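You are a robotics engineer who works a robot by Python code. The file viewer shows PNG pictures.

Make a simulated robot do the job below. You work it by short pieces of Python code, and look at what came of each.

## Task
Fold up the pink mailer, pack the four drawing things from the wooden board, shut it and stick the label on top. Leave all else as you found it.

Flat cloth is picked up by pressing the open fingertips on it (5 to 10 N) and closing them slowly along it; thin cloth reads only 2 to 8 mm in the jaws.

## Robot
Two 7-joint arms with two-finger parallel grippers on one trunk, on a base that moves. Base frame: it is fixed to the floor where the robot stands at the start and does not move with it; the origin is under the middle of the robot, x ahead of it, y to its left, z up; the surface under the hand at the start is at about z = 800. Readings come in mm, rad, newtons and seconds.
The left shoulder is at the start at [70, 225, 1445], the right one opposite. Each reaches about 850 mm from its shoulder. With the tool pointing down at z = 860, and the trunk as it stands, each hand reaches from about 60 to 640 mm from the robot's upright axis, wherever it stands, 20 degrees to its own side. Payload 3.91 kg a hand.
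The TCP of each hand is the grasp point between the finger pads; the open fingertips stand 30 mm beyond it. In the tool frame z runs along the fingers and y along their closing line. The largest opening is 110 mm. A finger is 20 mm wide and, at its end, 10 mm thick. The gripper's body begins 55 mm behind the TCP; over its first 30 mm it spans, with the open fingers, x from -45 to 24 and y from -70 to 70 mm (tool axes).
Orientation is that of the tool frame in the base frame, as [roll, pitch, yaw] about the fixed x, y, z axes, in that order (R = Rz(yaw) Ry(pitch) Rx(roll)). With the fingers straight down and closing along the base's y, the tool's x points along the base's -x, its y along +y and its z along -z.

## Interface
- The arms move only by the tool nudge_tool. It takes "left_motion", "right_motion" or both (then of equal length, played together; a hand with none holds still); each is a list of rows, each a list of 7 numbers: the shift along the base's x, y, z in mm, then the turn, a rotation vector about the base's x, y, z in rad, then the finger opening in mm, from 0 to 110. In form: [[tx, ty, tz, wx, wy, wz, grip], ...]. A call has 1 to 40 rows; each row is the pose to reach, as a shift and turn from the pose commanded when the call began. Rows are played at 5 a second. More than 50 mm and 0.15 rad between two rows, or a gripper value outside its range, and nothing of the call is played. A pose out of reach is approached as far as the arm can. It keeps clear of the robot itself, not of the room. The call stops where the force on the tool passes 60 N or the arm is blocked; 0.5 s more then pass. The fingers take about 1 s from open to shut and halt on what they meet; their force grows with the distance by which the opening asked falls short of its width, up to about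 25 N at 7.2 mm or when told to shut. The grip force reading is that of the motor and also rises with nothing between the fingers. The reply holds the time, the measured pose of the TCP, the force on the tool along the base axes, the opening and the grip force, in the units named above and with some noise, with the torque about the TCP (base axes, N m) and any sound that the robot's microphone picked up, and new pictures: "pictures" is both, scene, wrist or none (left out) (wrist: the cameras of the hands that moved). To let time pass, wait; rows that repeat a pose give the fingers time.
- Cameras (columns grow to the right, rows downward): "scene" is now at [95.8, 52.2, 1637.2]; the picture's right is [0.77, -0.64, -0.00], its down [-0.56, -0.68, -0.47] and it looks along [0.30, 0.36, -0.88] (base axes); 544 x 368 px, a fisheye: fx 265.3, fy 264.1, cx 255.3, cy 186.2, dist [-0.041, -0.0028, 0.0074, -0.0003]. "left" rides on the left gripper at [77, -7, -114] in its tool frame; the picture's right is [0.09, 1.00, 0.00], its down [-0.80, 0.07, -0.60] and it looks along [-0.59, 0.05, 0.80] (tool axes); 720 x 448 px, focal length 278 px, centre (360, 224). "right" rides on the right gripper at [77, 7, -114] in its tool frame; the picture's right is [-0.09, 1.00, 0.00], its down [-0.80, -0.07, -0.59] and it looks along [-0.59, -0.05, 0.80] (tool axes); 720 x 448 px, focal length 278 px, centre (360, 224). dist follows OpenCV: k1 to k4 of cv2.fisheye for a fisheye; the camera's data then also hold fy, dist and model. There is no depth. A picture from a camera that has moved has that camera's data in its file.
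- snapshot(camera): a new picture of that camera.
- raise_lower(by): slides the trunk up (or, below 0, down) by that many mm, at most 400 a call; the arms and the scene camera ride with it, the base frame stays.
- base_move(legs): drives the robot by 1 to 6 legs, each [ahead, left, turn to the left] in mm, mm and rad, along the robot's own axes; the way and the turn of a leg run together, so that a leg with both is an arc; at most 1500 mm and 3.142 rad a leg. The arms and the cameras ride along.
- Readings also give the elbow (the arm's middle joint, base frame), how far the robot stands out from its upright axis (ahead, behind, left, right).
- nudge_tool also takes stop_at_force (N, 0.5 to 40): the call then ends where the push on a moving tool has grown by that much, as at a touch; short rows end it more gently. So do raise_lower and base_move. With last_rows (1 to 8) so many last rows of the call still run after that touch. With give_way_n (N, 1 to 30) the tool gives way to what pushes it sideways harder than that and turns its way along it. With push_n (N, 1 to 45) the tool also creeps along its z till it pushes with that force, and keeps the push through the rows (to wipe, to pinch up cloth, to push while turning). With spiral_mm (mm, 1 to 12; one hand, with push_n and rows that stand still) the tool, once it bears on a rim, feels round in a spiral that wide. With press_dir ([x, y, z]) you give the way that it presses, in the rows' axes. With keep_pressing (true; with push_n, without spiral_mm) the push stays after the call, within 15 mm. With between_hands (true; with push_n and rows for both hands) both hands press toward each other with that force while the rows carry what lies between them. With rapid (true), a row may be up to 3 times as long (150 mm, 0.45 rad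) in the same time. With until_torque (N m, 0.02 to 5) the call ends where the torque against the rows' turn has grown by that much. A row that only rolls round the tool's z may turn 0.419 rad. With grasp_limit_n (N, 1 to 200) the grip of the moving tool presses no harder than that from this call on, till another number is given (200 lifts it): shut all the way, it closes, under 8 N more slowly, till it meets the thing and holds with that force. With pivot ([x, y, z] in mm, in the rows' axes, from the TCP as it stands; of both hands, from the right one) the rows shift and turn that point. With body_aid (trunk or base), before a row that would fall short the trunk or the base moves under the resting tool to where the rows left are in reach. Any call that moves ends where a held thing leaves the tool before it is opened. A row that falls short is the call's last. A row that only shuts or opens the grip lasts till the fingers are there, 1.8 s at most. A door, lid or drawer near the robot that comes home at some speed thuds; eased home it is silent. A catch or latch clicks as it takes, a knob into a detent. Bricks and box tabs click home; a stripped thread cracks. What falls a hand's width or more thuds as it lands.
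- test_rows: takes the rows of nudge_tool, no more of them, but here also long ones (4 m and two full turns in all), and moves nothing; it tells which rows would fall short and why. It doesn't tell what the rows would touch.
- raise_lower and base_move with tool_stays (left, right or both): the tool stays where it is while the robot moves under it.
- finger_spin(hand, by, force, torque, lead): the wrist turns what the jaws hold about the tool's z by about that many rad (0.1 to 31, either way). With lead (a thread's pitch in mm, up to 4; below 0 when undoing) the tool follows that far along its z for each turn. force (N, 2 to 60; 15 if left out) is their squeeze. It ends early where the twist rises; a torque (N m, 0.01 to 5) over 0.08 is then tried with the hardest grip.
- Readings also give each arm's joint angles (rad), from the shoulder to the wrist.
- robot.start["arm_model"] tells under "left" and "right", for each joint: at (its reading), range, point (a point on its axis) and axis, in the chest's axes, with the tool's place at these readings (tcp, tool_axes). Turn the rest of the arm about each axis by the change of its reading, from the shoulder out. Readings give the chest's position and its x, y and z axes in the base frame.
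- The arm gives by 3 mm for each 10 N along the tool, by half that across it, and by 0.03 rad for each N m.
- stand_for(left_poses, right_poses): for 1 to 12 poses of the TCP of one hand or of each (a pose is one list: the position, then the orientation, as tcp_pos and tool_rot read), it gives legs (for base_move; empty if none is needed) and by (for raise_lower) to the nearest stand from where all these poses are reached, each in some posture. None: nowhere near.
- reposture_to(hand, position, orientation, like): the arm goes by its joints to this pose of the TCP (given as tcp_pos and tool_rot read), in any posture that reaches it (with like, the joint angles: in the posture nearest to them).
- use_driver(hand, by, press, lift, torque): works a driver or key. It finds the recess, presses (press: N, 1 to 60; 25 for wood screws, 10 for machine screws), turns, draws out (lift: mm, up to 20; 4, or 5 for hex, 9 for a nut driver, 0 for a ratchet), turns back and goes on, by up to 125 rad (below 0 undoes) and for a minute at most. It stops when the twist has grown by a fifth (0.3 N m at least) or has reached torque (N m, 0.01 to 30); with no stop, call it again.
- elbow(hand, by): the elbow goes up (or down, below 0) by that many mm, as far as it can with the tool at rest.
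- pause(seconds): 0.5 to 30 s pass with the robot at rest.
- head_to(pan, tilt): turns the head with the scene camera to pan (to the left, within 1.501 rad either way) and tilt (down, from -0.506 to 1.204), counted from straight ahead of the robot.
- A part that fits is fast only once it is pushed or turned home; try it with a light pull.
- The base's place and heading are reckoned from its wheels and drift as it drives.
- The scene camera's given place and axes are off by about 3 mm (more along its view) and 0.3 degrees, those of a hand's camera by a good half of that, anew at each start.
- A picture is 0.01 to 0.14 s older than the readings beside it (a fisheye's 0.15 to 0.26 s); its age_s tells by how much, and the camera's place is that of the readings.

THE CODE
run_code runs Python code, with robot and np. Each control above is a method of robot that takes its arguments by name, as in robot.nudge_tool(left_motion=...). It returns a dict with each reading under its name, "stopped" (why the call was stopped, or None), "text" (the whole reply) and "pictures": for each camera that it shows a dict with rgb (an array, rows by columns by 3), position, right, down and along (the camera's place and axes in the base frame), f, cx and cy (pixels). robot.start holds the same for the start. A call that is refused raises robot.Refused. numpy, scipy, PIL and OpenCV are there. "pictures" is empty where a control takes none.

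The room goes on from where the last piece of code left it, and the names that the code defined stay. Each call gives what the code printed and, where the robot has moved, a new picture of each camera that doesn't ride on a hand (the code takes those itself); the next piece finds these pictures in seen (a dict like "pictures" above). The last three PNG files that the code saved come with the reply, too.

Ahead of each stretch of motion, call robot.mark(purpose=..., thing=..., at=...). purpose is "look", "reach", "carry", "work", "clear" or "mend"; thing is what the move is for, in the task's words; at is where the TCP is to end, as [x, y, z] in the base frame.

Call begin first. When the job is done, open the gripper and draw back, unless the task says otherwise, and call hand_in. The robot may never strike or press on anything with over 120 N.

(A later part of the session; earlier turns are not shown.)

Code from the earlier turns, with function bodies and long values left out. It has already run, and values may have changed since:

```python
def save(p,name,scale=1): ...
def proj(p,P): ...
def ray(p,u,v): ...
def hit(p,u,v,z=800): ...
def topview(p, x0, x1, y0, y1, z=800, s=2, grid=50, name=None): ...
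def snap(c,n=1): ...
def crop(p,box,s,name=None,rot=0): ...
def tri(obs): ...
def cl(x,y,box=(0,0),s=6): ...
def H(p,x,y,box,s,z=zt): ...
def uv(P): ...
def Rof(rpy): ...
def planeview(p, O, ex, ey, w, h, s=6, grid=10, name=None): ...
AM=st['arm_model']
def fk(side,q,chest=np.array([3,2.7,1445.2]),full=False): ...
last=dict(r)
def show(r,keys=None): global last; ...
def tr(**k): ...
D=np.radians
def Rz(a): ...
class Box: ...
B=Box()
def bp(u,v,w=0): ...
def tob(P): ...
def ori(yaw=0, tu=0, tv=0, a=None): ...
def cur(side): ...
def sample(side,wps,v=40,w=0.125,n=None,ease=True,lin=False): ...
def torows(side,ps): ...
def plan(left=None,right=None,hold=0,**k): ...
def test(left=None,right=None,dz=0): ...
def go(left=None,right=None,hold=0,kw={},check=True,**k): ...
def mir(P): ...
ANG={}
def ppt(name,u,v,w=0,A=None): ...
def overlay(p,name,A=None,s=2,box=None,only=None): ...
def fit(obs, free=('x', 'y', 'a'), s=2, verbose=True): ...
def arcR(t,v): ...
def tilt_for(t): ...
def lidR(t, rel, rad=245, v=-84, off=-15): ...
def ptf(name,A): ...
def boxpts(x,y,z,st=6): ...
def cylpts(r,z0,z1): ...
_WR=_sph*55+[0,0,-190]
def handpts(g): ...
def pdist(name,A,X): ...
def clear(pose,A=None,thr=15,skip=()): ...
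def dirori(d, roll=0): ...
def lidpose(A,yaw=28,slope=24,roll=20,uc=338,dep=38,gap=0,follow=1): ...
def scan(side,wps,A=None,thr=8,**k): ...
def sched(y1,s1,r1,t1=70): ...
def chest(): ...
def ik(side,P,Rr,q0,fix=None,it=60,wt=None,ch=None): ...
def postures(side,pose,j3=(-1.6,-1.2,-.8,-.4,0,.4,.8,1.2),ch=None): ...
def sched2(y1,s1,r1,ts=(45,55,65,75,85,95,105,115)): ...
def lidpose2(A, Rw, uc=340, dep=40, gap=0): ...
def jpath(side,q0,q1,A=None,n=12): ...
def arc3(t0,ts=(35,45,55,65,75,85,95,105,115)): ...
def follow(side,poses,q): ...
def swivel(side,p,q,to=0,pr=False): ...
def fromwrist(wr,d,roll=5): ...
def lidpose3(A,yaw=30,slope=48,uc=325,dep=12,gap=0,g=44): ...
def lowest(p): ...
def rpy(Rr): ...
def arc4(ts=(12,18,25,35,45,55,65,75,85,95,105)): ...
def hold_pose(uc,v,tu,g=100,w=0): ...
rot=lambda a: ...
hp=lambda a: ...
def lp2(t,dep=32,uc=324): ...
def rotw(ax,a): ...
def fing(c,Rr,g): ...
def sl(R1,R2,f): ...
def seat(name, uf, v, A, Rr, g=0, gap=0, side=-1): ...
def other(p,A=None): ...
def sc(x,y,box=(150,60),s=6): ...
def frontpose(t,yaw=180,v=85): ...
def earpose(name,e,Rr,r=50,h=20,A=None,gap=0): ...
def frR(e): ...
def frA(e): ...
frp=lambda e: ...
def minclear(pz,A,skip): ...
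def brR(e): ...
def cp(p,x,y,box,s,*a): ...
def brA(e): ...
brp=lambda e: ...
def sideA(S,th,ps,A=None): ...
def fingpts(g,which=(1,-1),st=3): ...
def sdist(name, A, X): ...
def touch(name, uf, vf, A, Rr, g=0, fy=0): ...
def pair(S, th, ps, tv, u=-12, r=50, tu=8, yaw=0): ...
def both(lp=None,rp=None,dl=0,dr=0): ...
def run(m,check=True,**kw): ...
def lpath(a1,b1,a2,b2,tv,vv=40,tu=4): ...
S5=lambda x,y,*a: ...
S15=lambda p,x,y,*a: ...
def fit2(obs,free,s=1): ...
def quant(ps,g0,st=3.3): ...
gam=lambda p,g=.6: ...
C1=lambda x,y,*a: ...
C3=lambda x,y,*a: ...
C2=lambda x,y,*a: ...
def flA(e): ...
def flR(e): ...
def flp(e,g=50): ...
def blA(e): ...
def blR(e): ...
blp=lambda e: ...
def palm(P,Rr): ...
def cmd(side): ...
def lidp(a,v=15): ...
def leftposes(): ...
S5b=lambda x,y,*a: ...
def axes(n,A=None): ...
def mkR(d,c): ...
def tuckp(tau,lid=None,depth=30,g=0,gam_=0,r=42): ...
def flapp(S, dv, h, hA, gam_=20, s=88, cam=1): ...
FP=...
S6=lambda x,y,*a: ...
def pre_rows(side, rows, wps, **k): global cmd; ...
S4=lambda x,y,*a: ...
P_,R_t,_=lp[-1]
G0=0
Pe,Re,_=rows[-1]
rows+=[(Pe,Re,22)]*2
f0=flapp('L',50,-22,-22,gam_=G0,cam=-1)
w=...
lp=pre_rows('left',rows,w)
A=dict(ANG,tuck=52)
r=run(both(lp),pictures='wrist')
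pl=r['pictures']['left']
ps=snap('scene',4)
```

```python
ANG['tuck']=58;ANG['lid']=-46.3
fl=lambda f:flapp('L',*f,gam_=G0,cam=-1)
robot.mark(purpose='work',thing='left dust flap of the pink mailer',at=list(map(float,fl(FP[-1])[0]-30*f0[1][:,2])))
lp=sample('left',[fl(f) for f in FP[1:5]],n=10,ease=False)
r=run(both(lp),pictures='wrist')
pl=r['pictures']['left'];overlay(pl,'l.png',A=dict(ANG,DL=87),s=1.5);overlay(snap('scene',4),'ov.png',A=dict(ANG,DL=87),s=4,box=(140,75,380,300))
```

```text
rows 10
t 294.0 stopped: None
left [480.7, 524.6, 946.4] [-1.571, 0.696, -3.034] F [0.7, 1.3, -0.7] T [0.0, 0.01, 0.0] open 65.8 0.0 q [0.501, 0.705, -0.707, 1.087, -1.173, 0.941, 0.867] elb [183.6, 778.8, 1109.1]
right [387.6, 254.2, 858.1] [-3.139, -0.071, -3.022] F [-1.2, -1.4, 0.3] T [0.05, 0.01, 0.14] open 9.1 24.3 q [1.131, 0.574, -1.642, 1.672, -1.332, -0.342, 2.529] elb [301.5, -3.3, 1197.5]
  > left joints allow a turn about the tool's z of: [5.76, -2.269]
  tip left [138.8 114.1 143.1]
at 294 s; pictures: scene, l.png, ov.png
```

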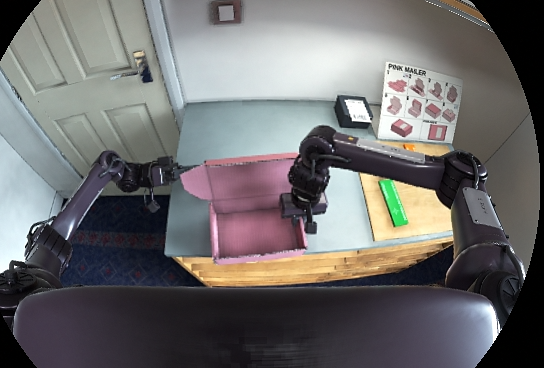

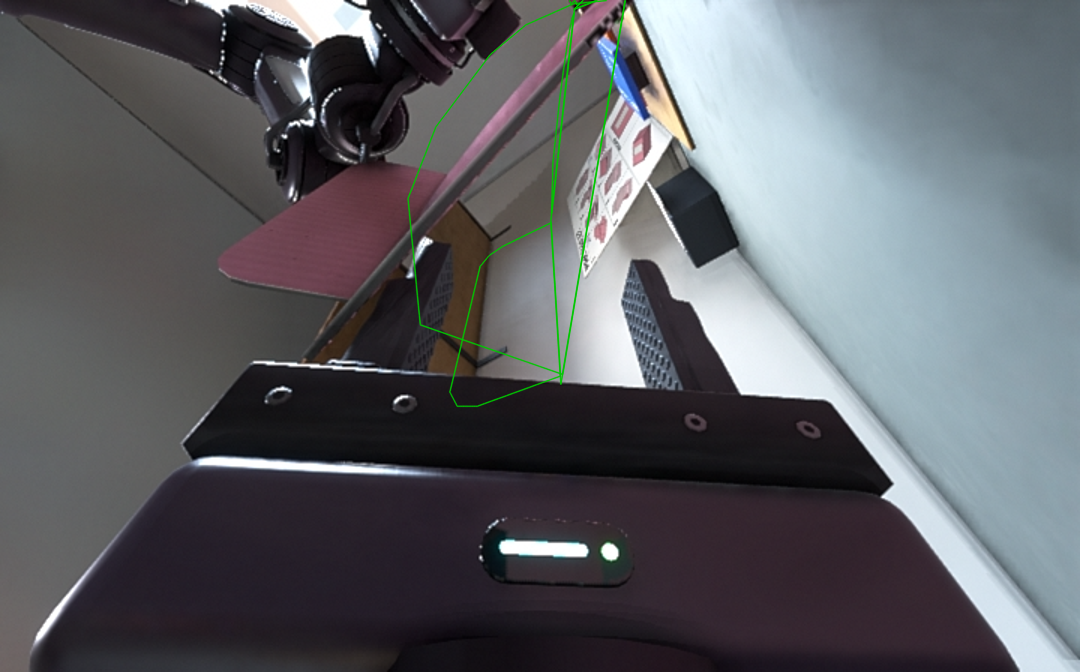

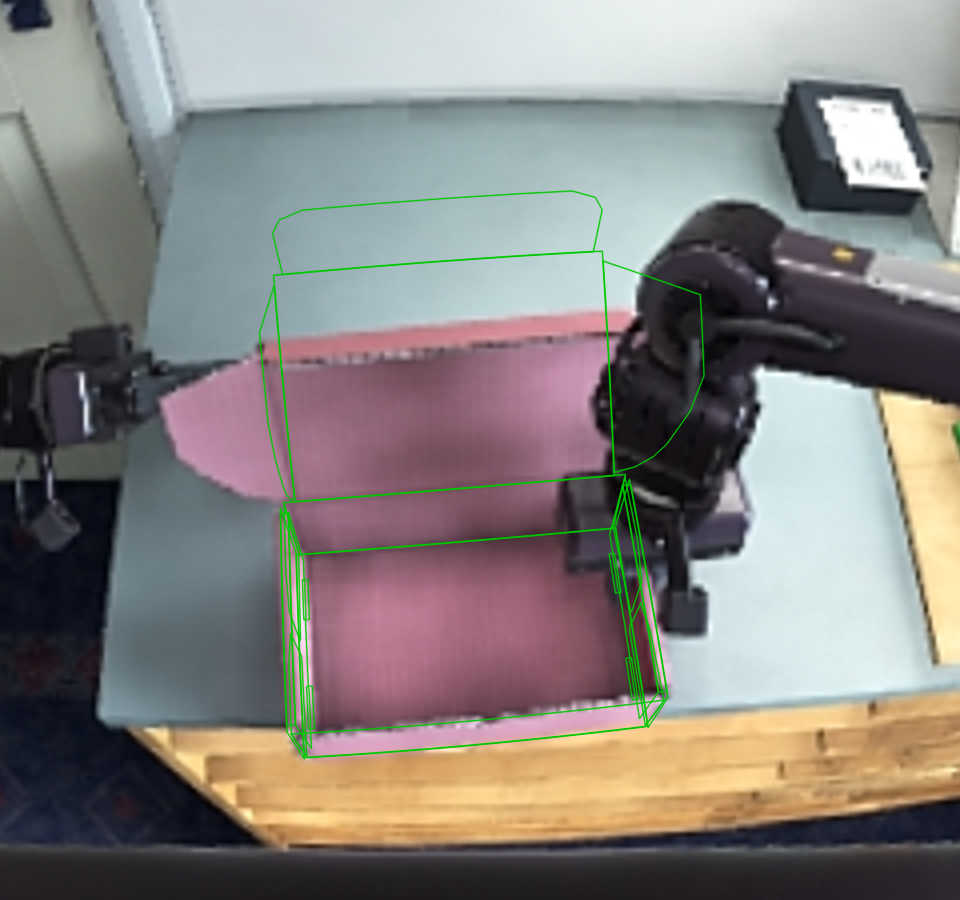

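```python
ps=snap('scene',8);pr=snap('right',2)
ANG.update(lid=-10,DL=8)
obs=[S4(160,403,'DL',271,173),S4(257,350,'lid',303.6,107.5),S4(290,364,'tuck',375,80),S4(590,337,'tuck',375,-70),S15(pl,220,268,'tuck',372,88,-1.5),S15(pl,345,299,'tuck',303.6,101.5,-1.5),S15(pl,365,165,'tuck',372,-88,-1.5),S15(pl,447,174,'tuck',303.6,-101.5,-1.5),S4(294,500,'Bk',152.3,107.5)]
fit2(obs,('lid','tuck','DL'))
overlay(pl,'l.png',s=1.5);overlay(ps,'ov.png',s=4,box=(140,75,380,300))
c,Rc=chest();p_,R1,pts,ax=fk('right',last['right_joint angles'],np.zeros(3),True)
print('R joints',[tob(Rc@x+c).round() for x in pts[4:]]);print(_WR.min(0),_WR.max(0))
for a in (-10,-5,0,5,10): print(a,tob(ppt('tuck',372,-88,0,dict(ANG,lid=a))).round(),clear((*cur('right'),9),dict(ANG,lid=a),30,skip=('OR','SR','IR','BR','FR','base','Bk')))
```

```text
{'lid': -8.2, 'tuck': 59.7, 'DL': 12.6} err mm [0.  4.1 1.8 1.6 1.7 8.6 8.3 4.1 0.7]
R joints [array([  56., -131.,  314.]), array([  31., -118.,  245.]), array([  27., -118.,  190.])]
[ -54.75936933  -54.87178768 -244.65632408] [  54.96897277   54.86070066 -135.7599884 ]
-10 [ 67. -88. 270.] {'body-lid': 19.9, 'body-DR': 19.0, 'wrist-tuck': 0.0}
-5 [ 50. -88. 268.] {'body-lid': 17.5, 'body-DR': 16.5, 'wrist-lid': 18.8, 'wrist-DR': 19.5, 'wrist-tuck': 0.0}
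0 [ 33. -88. 265.] {'body-lid': 14.6, 'body-DR': 13.3, 'body-tuck': 23.6, 'wrist-lid': 5.7, 'wrist-DR': 8.2, 'wrist-tuck': 0.0}
5 [ 17. -88. 260.] {'body-lid': 6.1, 'body-DR': 4.9, 'body-tuck': 16.9, 'wrist-lid': 0.0, 'wrist-DR': 1.3, 'wrist-tuck': 0.0}
10 [  1. -88. 254.] {'body-lid': 0.0, 'body-DR': 0.0, 'body-tuck': 14.3, 'wrist-lid': 0.0, 'wrist-DR': 0.0, 'wrist-tuck': 0.0}
at 294 s; pictures: l.png, ov.png
```

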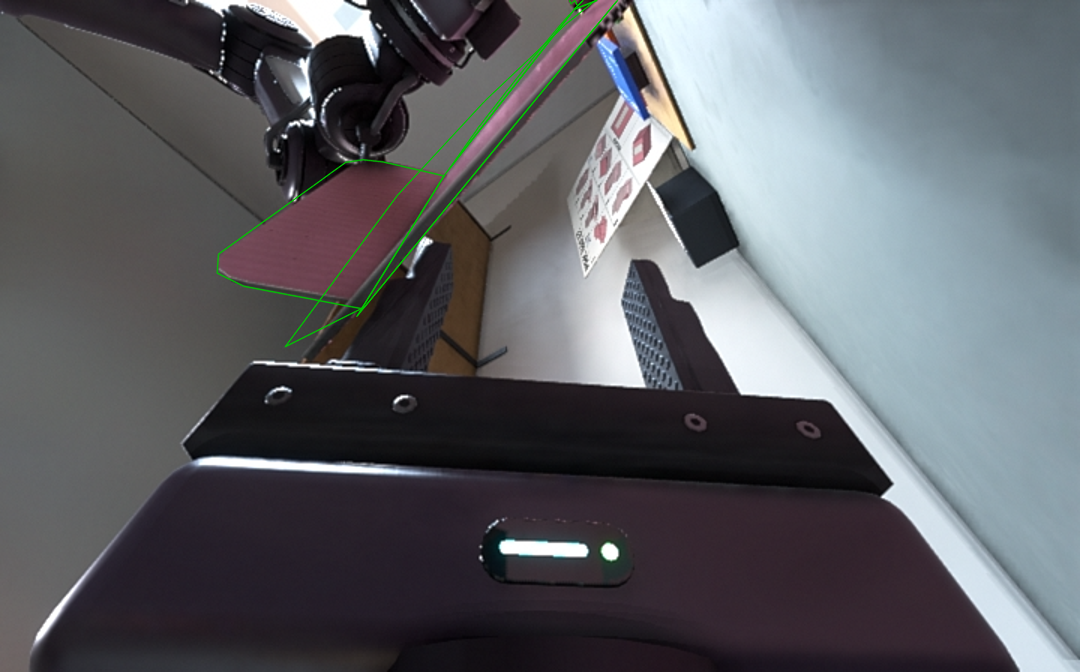

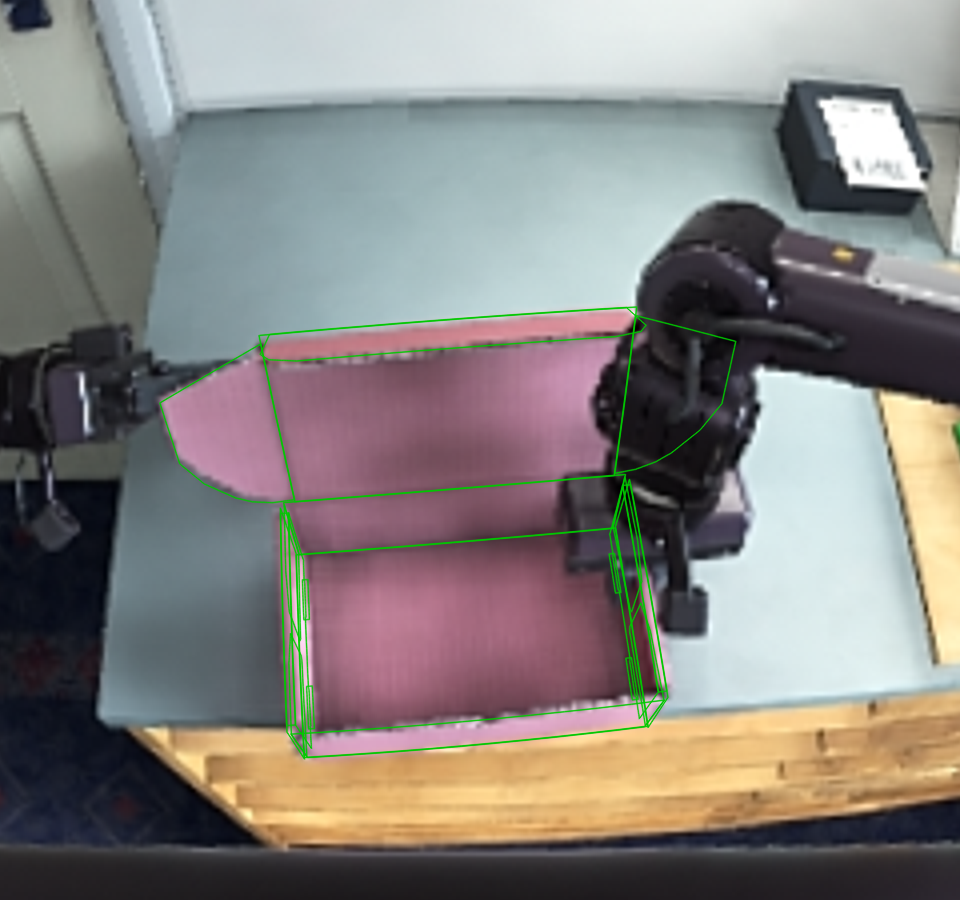

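```python
import inspect
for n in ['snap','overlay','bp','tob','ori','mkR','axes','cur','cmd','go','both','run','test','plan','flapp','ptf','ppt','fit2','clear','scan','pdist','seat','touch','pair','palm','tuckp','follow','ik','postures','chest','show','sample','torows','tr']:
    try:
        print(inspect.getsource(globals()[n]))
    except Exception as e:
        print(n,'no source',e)
ps=snap('scene',3); pl=snap('left',3); pr=snap('right',3)
save(ps,'s.png',2); save(pl,'l.png',1.5); save(pr,'r.png',1.5)
```

```text
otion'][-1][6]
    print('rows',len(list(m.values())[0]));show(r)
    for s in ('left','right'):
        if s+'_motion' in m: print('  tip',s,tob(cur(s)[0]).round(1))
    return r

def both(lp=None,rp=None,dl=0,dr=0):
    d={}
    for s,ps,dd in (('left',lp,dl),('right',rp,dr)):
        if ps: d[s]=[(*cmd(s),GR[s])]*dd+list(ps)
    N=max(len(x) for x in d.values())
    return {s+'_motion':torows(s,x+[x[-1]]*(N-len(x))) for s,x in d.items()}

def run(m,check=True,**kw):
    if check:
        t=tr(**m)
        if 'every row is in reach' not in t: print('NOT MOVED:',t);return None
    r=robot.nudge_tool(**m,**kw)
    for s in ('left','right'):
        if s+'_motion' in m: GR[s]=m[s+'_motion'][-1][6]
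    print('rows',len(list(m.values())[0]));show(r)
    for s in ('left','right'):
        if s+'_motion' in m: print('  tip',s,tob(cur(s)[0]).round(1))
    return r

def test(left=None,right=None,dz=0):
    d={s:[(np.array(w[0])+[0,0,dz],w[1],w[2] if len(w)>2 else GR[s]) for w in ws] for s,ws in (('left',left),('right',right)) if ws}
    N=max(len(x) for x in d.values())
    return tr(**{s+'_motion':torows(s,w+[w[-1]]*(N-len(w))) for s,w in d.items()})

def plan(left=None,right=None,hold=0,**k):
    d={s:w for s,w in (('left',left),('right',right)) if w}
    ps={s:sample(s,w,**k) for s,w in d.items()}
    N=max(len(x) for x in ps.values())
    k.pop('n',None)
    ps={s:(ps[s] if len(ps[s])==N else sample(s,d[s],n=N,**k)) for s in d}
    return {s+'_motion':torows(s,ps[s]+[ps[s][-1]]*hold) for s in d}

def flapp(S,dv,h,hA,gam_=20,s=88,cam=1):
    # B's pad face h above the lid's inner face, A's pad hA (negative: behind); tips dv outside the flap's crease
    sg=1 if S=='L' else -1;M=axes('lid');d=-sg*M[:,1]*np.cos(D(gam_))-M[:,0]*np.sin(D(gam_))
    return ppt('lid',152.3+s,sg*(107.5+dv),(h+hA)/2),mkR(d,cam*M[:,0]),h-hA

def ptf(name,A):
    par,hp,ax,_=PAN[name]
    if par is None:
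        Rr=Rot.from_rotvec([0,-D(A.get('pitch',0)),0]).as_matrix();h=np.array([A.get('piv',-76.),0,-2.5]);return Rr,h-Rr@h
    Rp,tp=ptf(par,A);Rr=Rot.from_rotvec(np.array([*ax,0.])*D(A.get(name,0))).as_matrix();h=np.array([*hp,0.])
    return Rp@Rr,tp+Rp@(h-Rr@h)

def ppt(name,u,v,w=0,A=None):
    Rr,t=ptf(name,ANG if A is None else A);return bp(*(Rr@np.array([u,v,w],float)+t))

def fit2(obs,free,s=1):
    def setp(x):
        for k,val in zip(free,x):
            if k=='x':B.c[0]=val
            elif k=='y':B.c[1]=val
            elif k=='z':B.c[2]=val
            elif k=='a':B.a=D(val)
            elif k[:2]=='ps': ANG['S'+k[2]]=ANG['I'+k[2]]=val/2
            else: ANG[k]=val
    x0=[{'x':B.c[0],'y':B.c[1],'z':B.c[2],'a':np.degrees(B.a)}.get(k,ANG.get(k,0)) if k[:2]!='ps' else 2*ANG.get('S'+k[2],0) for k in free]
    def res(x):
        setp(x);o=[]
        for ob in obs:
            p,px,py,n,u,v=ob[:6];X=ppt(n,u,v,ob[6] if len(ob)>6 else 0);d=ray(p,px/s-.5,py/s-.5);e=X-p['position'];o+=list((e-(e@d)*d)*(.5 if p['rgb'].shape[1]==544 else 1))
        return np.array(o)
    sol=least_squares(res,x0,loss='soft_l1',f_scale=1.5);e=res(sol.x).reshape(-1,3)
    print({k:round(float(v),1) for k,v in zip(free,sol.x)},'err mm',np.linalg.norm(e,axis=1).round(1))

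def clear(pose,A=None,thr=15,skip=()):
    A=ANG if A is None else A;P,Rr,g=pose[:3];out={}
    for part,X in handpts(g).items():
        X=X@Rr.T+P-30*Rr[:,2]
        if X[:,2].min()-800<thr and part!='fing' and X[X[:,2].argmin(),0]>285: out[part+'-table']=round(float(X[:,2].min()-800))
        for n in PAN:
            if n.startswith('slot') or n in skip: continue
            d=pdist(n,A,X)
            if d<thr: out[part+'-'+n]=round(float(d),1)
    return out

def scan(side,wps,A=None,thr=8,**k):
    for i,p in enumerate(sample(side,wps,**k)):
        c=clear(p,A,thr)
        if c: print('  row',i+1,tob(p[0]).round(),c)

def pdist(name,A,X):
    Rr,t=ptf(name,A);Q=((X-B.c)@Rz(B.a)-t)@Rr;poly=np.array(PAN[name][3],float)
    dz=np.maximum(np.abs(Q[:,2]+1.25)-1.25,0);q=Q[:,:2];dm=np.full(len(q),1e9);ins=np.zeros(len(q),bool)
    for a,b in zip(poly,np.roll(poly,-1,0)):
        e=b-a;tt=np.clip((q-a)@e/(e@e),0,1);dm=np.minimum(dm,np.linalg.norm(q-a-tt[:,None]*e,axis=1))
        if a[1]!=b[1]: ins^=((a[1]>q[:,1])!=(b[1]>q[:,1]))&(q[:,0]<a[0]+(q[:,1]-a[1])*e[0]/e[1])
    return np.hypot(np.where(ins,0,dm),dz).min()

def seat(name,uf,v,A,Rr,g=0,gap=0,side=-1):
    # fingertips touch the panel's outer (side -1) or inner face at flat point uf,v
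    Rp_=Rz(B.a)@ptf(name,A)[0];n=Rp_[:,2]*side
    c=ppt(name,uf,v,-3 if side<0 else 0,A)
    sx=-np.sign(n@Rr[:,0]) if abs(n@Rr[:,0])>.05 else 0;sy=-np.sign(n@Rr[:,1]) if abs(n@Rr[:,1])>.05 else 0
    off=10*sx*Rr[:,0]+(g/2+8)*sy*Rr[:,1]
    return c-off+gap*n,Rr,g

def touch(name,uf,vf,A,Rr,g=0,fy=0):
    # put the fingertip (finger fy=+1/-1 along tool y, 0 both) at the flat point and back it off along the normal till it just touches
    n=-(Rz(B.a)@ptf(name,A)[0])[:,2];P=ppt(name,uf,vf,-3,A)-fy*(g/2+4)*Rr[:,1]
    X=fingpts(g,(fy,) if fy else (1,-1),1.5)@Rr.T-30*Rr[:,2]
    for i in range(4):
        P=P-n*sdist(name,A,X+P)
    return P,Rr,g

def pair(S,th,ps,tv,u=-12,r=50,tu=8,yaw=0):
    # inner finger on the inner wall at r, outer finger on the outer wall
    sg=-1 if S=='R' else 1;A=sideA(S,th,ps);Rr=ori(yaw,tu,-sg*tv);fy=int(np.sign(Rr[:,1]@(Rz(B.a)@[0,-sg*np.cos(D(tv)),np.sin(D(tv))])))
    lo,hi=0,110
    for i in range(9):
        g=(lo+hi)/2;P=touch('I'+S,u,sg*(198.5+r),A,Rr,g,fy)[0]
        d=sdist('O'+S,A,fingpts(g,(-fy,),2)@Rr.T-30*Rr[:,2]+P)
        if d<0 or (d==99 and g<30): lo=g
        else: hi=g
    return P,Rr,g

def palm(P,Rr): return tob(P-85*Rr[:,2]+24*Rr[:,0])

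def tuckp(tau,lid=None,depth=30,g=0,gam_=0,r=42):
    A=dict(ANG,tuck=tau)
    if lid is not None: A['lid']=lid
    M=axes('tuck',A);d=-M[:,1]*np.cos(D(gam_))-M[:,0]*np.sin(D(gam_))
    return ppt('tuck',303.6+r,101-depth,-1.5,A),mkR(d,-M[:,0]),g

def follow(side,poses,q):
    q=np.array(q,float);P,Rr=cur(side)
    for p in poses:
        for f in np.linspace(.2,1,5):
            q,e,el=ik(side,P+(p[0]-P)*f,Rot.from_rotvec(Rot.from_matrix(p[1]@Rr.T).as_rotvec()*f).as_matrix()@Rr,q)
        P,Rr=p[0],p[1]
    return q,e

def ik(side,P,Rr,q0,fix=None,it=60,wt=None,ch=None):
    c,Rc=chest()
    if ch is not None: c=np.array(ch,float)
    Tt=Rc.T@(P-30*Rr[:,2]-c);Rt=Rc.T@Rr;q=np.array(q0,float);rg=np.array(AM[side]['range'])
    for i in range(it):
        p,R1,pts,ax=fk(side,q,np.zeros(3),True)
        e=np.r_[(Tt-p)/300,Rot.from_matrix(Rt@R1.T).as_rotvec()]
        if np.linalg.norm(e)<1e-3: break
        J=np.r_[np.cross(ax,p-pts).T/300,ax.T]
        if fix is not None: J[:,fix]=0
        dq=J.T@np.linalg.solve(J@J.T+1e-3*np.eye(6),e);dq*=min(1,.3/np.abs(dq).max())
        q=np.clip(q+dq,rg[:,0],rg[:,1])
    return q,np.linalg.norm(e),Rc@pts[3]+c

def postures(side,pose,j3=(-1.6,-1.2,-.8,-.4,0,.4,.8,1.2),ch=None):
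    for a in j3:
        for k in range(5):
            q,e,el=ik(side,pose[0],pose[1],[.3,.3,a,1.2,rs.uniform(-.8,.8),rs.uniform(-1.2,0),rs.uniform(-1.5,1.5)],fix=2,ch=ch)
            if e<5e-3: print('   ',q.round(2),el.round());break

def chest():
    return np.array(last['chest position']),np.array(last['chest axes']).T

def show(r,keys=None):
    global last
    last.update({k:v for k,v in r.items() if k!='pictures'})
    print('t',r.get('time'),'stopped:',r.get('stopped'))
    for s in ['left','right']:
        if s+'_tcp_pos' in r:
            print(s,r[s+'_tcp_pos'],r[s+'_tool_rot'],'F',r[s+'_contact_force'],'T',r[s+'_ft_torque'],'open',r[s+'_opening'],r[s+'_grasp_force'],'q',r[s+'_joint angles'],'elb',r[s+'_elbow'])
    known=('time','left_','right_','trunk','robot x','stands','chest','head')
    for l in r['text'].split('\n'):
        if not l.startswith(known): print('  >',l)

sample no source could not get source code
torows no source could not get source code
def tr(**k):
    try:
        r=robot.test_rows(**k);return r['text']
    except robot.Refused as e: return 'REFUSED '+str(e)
at 294 s; pictures: s.png, l.png, r.png
```

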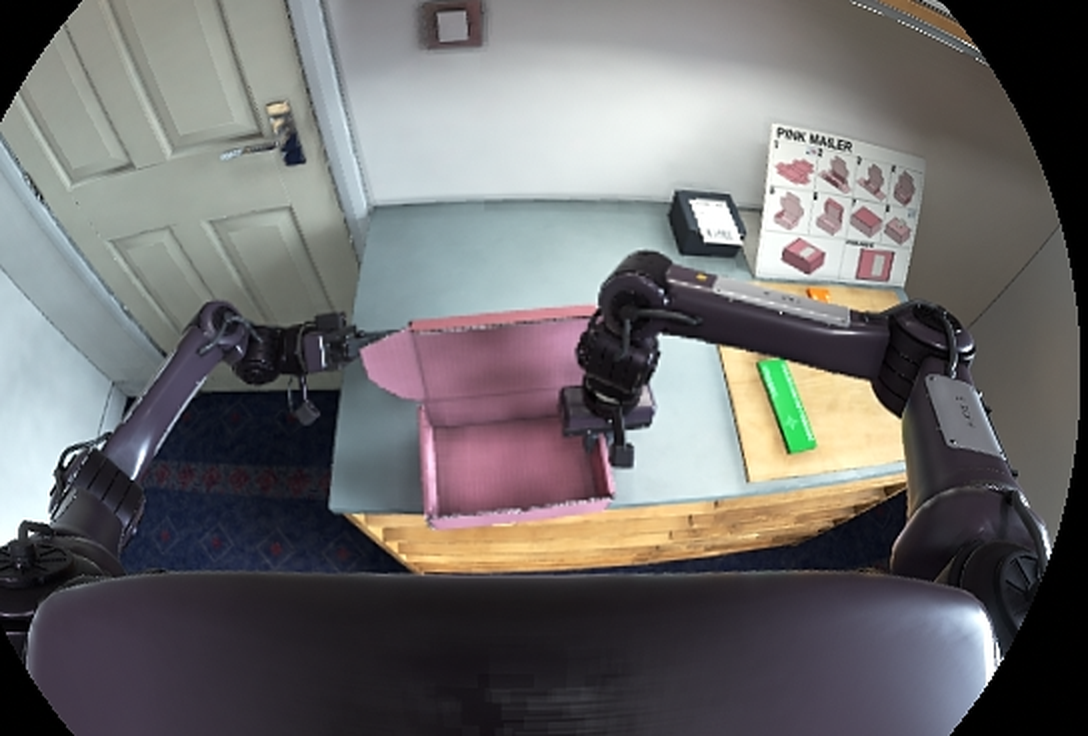

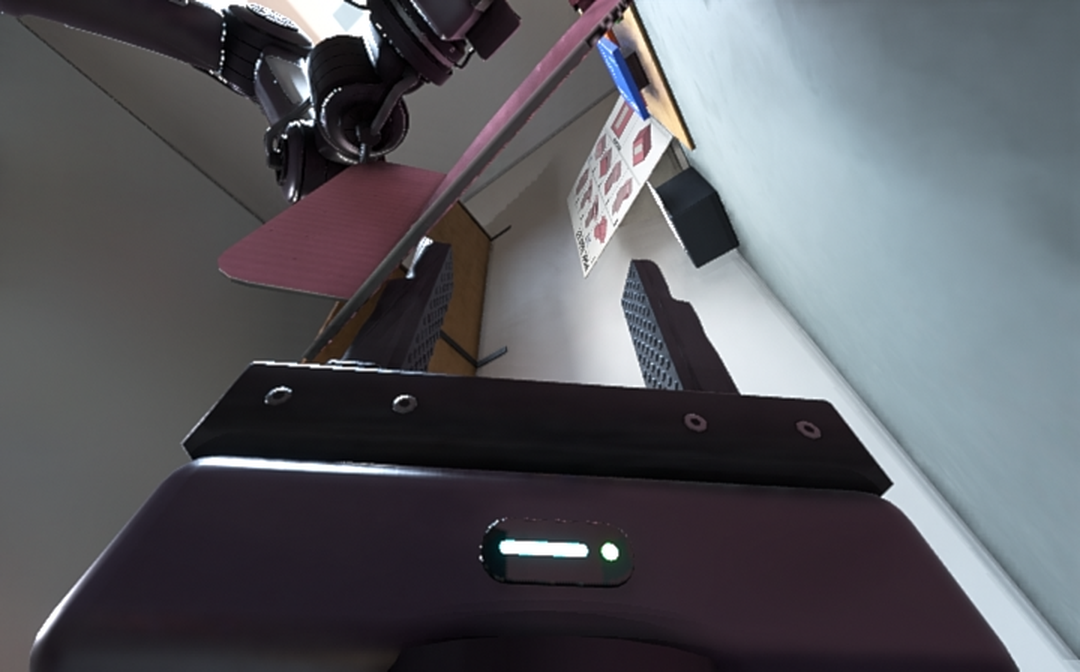

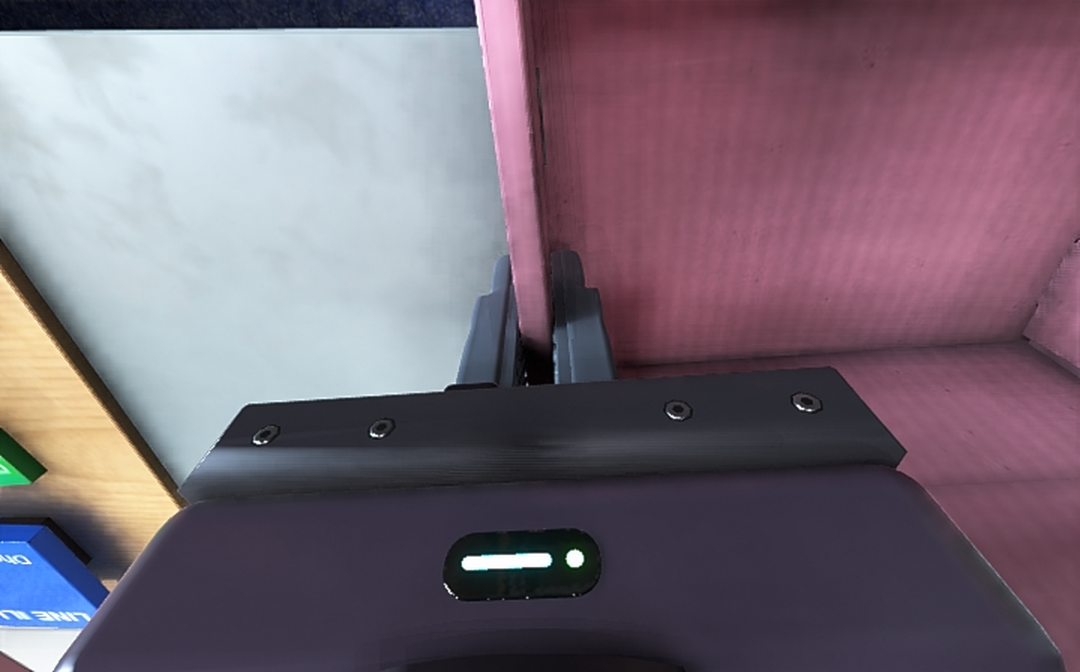

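```python
print(AM['left']['range'])
def flap2(S,th,r,phi,g=None,ya=None,s=86,lid=None,gam_=0,cam=-1):
    # finger B's tip bears on the flap's outer face at radius r, flap angle th; tool leans phi so that finger A goes behind the lid
    A=dict(ANG)
    if lid is not None: A['lid']=lid
    sg=1 if S=='L' else -1;M=axes('lid',A);t=D(th);f=D(phi)
    c=np.array([np.sin(f),np.cos(f)]);n=np.array([np.sin(t),-np.cos(t)])
    C=r*np.array([np.cos(t),np.sin(t)])+3*n
    k=np.clip((90-phi-th)/20+.5,0,1)
    Pb=C-9*c*k
    if g is None: g=max((Pb[1]-ya)/c[1],0)
    Pm=Pb-g/2*c
    d=(-sg*M[:,1]*np.cos(f)+M[:,2]*np.sin(f))*np.cos(D(gam_))-M[:,0]*np.sin(D(gam_))
    return ppt('lid',152.3+s,sg*(107.5+Pm[0]),Pm[1],A),mkR(d,cam*M[:,0]),g
P,Rr=cur('left');print(tob(P),Rz(-B.a)@Rr)
for a in [(12,52,0),(35,50,10),(60,50,22),(75,48,25),(90,43,25),(110,45,20),(130,46,12),(150,46,5),(165,46,0)]:
    w=flap2('L',*a,g=55 if a[0]<=110 else None,ya=-5,lid=-5)
    q,e=follow('left',[w],last['left_joint angles'])
    print(a,tob(w[0]).round(1),round(w[2],1),q.round(2),round(e,4),clear(w,dict(ANG,lid=-5,DL=a[0]),8))
W1=[flap2('L',14,52,0,55,lid=-9),flap2('L',35,50,10,55,lid=-6),flap2('L',60,50,22,55,lid=-5)]
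print(test(left=W1))
overlay(ps,'o.png',s=4,box=(140,110,350,280))
```

```text
[[-1.15192, 2.96706], [-0.40143, 2.56563], [-2.56563, 2.56563], [0.03491, 2.51327], [-1.46608, 1.46608], [-2.00713, 2.00713], [-3.00197, 3.00197]]
[138.80152745 114.0677036  143.09531096] [[-7.67381687e-01  6.41125217e-01  9.15441205e-03]
 [-6.92500525e-03  5.98932320e-03 -9.99958085e-01]
 [-6.41153173e-01 -7.67412917e-01 -1.56301451e-04]]
(12, 52, 0) [121.9 159.  156.7] 55 [ 0.51  0.89 -0.85  1.2  -0.99  1.1   0.28] 0.0 {'fing-DL': 0.0}
(35, 50, 10) [103.3 143.8 159.5] 55 [ 0.77  0.84 -1.22  1.1  -1.06  1.29  0.16] 0.0 {'fing-DL': 0.0}
(60, 50, 22) [ 84.9 121.8 162.2] 55 [ 1.04  0.72 -1.68  1.02 -0.97  1.53  0.14] 0.0001 {'fing-DL': 0.2}
(75, 48, 25) [ 73.2 111.2 164. ] 55 [ 1.07  0.7  -1.72  1.04 -0.96  1.54  0.13] 0.0001 {'fing-lid': 1.8, 'fing-DL': 0.5}
(90, 43, 25) [ 75.8  98.9 163.6] 55 [ 1.05  0.68 -1.69  1.03 -0.97  1.51  0.14] 0.0001 {'fing-lid': 4.3, 'fing-DL': 0.5}
(110, 45, 20) [ 76.4  85.5 163.5] 55 [ 0.88  0.72 -1.39  1.1  -1.08  1.32  0.13] 0.0 {'fing-lid': 5.9, 'fing-DL': 0.5}
(130, 46, 12) [ 77.7  75.7 163.3] 43.1 [ 0.6   0.77 -0.98  1.26 -1.05  1.06  0.24] 0.0 {'fing-lid': 2.5, 'fing-DL': 0.5}
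(150, 46, 5) [ 83.5  67.8 162.4] 30.7 [ 0.4   0.78 -0.76  1.39 -0.95  0.91  0.35] 0.0 {'fing-lid': 2.5, 'fing-DL': 0.5}
(165, 46, 0) [ 88.8  63.8 161.6] 19.8 [ 0.29  0.77 -0.65  1.47 -0.88  0.82  0.41] 0.0 {'fing-lid': 2.5, 'fing-DL': 0.5}
every row is in reach
at 294 s; pictures: scene, o.png
```

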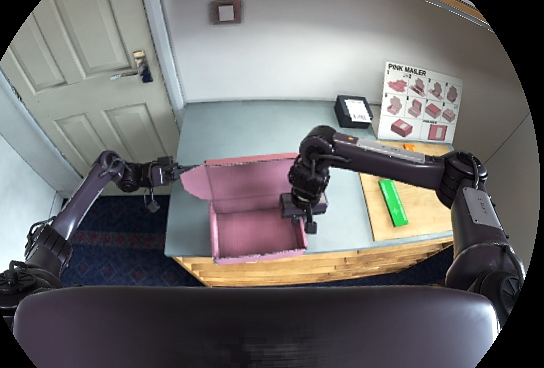

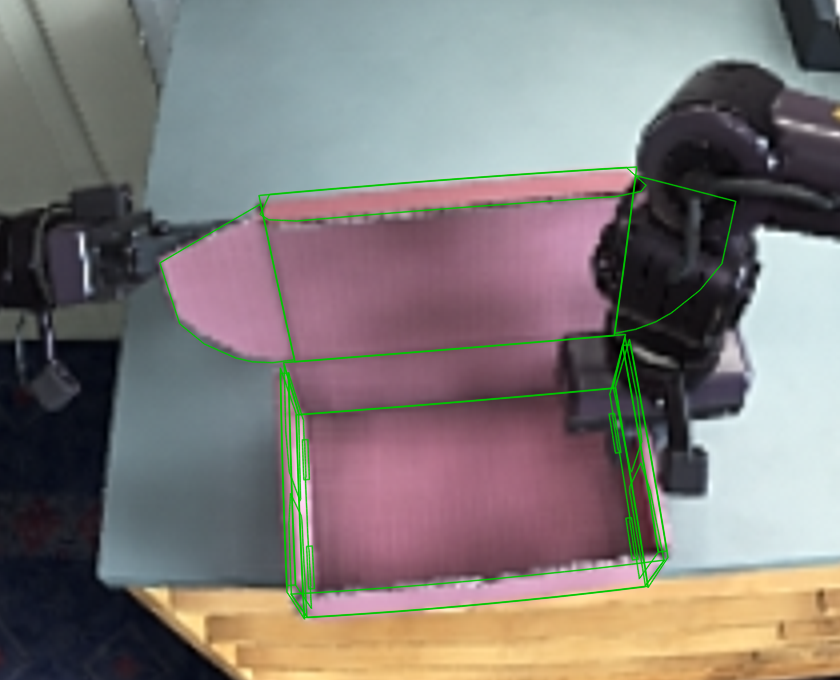

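```python
robot.mark(purpose='work',thing='pink mailer (left dust flap)',at=list(map(float,W1[-1][0]-30*W1[-1][1][:,2])))
r=go(left=W1,v=16,w=0.09)
ps=snap('scene',3); pl=snap('left',2)
overlay(ps,'o.png',dict(ANG,lid=-5,DL=60),s=4,box=(140,110,350,280),only=['lid','DL','tuck','OL']);overlay(pl,'l.png',dict(ANG,lid=-5,DL=60),s=1.5,only=['lid','DL','tuck'])
```

```text
rows 13
t 297.1 stopped: None
left [439.2, 529.0, 965.3] [-1.186, 1.425, -3.048] F [2.2, 2.5, -0.2] T [-0.02, -0.02, -0.07] open 54.7 0.1 q [1.052, 0.723, -1.682, 1.019, -1.014, 1.527, 0.096] elb [263.5, 776.8, 1190.2]
right [387.7, 253.8, 858.0] [-3.137, -0.072, -3.022] F [0.2, -2.0, 1.2] T [-0.03, 0.05, 0.27] open 9.2 24.6 q [1.131, 0.572, -1.642, 1.672, -1.333, -0.342, 2.527] elb [301.5, -3.3, 1197.5]
  > left joints allow a turn about the tool's z of: [5.061, -2.269]
  tip left [ 86.4 124.8 163.6]
at 297 s; pictures: scene, o.png, l.png
```

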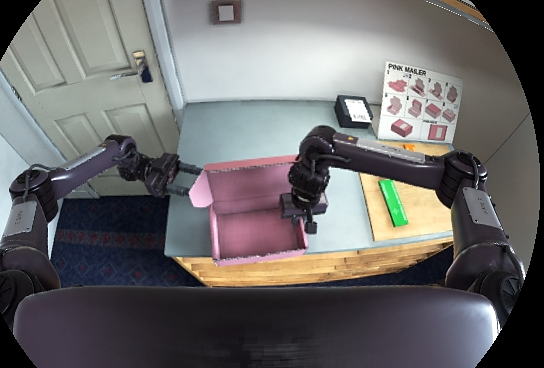

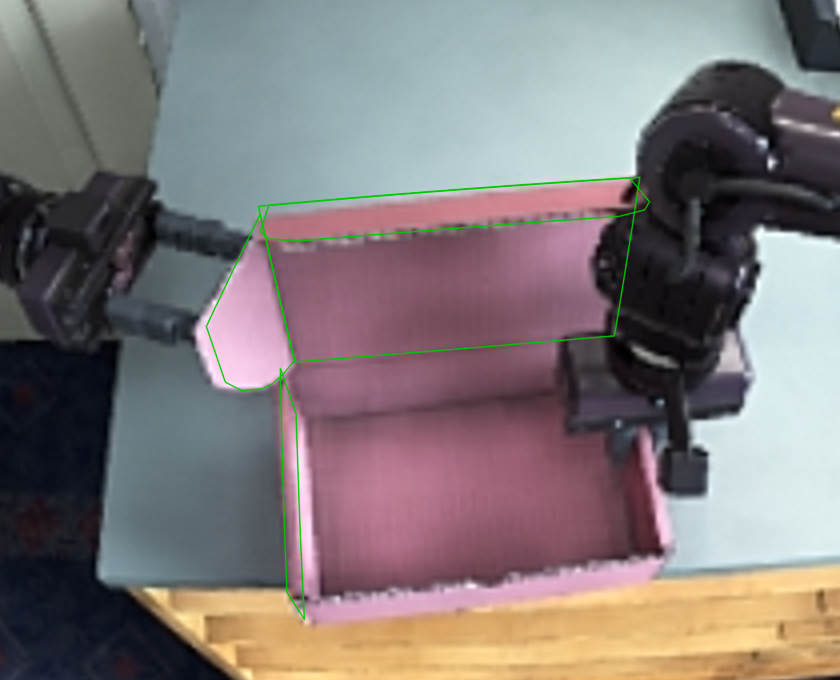

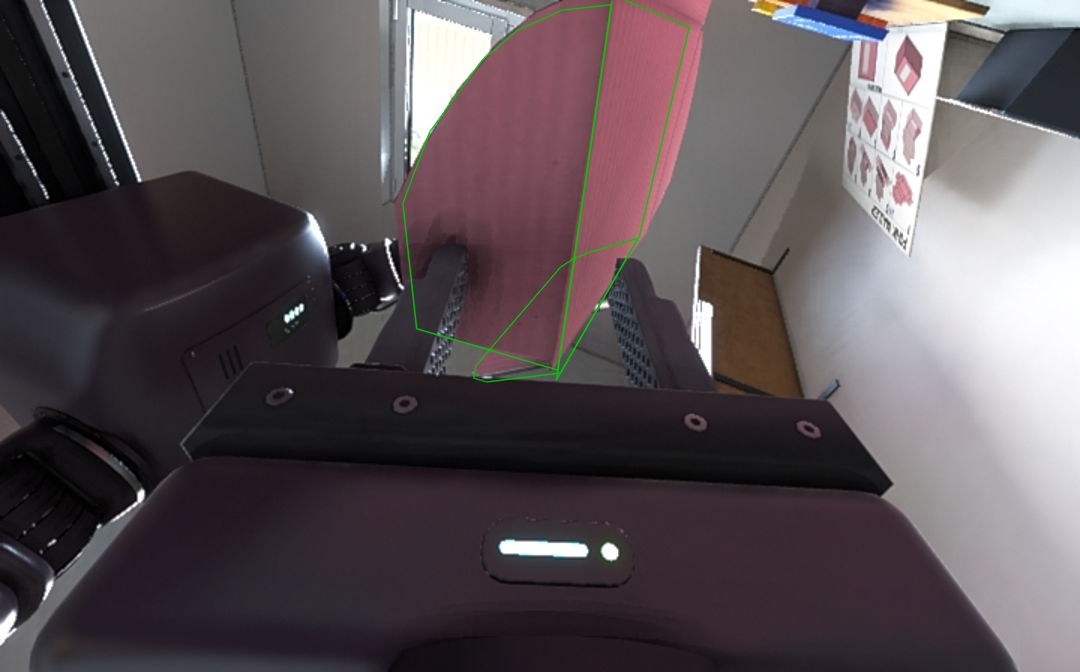

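```python
ANG.update(lid=-4.5,DL=52)
W2=[flap2('L',75,47,24,57),flap2('L',92,44,24,56),flap2('L',112,45,19,55)]
robot.mark(purpose='work',thing='pink mailer (left dust flap)',at=list(map(float,W2[-1][0]-30*W2[-1][1][:,2])))
r=go(left=W2,v=9,w=0.09)
ps=snap('scene',3); pl=snap('left',2)
overlay(ps,'o.png',dict(ANG,DL=110),s=4,box=(140,110,350,280),only=['lid','DL','tuck','OL']);overlay(pl,'l.png',dict(ANG,DL=110),s=1.5,only=['lid','DL','tuck'])
```

```text
rows 6
t 298.7 stopped: None
left [429.9, 487.0, 964.3] [-1.253, 1.429, -3.057] F [1.1, 2.9, 1.0] T [0.0, 0.0, -0.01] open 55.0 0.5 q [0.833, 0.745, -1.312, 1.154, -1.061, 1.257, 0.161] elb [234.8, 784.7, 1158.0]
right [387.8, 253.7, 858.2] [-3.138, -0.073, -3.033] F [0.4, -1.8, -1.8] T [0.02, -0.04, 0.0] open 9.1 24.4 q [1.129, 0.574, -1.641, 1.67, -1.333, -0.342, 2.538] elb [300.5, -3.8, 1199.6]
  > left joints allow a turn about the tool's z of: [5.061, -3.142]
  tip left [ 74.6  83.3 162.3]
at 299 s; pictures: scene, o.png, l.png
```

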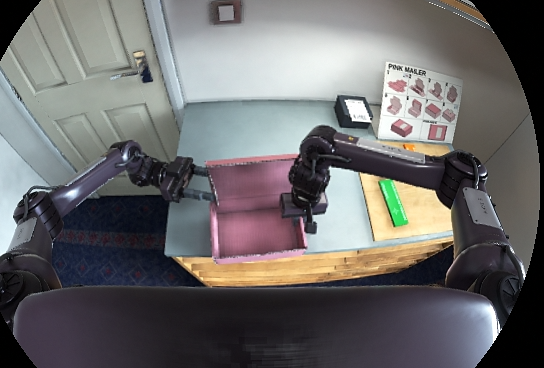

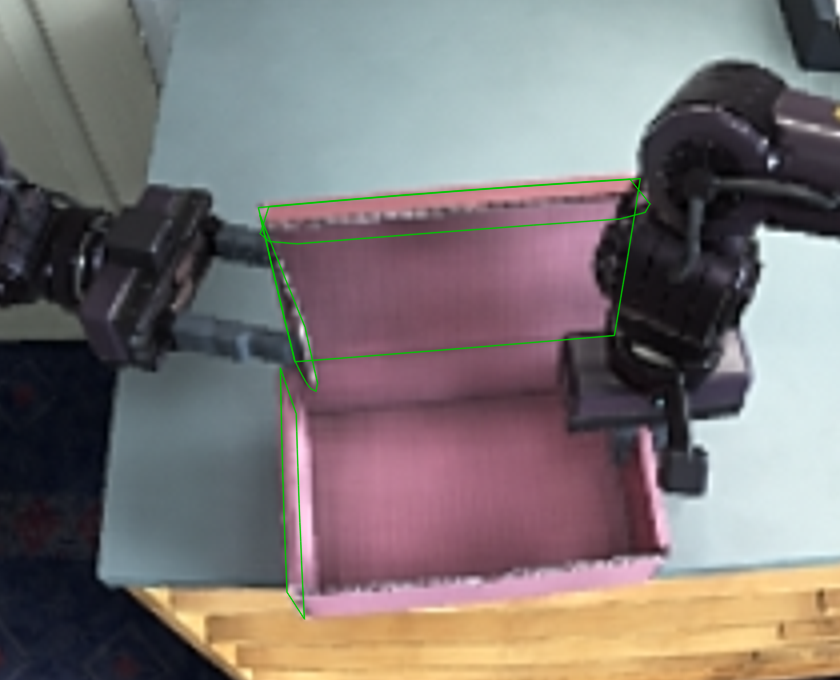

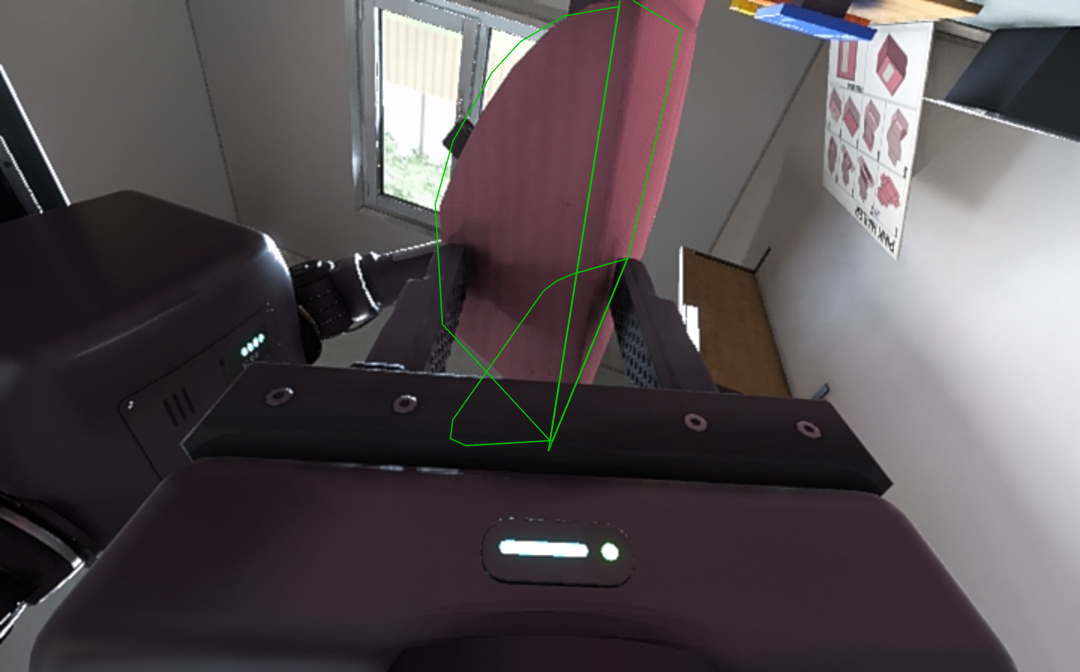

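```python
ANG.update(lid=-7,DL=108)
W3=[flap2('L',130,47,12,ya=-3.5),flap2('L',150,49,5,ya=-3.5,lid=-8),flap2('L',166,50,0,ya=-3.5,lid=-9)]
A9=dict(ANG,lid=-10);M=axes('lid',A9)
W3.append((ppt('lid',152.3+86,107.5-51,0,A9),mkR(-M[:,1],-M[:,0]),0))
for w in W3: print(tob(w[0]).round(1),round(w[2],1))
pp=sample('left',W3,n=15)
pp=quant(pp,55);pp[-1]=(pp[-1][0],pp[-1][1],0.)
print([round(p[2]) for p in pp])
robot.mark(purpose='work',thing='pink mailer (left dust flap)',at=list(map(float,W3[-1][0]-30*W3[-1][1][:,2])))
r=run(both(lp=pp+[pp[-1]]*2))
ANG.update(lid=-10,DL=178)
ps=snap('scene',3); pl=snap('left',2)
overlay(ps,'o.png',s=4,box=(140,110,350,280),only=['lid','DL','DR','tuck','OL','F']);overlay(pl,'l.png',s=1.5,only=['lid','DL','tuck'])
```

```text
[ 79.7  75.2 163.6] 42.4
[ 86.5  65.2 162.5] 30.7
[ 93.9  59.7 161.1] 18.5
[101.   56.5 159.5] 0
[55, 51, 47, 44, 44, 39, 36, 36, 31, 27, 23, 18, 12, 4, 0]
rows 17
t 302.2 stopped: None
left [450.5, 464.9, 964.7] [-1.554, 1.346, -3.023] F [0.5, 6.2, 1.9] T [-0.09, -0.11, -0.05] open 8.7 9.3 q [0.346, 0.764, -0.709, 1.436, -0.838, 0.827, 0.513] elb [151.1, 793.5, 1102.7]
right [387.2, 251.3, 858.4] [3.14, -0.072, -3.037] F [-1.8, -4.9, -1.7] T [0.2, -0.01, -0.08] open 9.1 23.9 q [1.129, 0.581, -1.637, 1.676, -1.332, -0.339, 2.538] elb [297.8, -4.1, 1197.7]
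  > left joints allow a turn about the tool's z of: [4.712, -2.793]
  tip left [102.7  57.6 161.5]
at 302 s; pictures: scene, o.png, l.png
```

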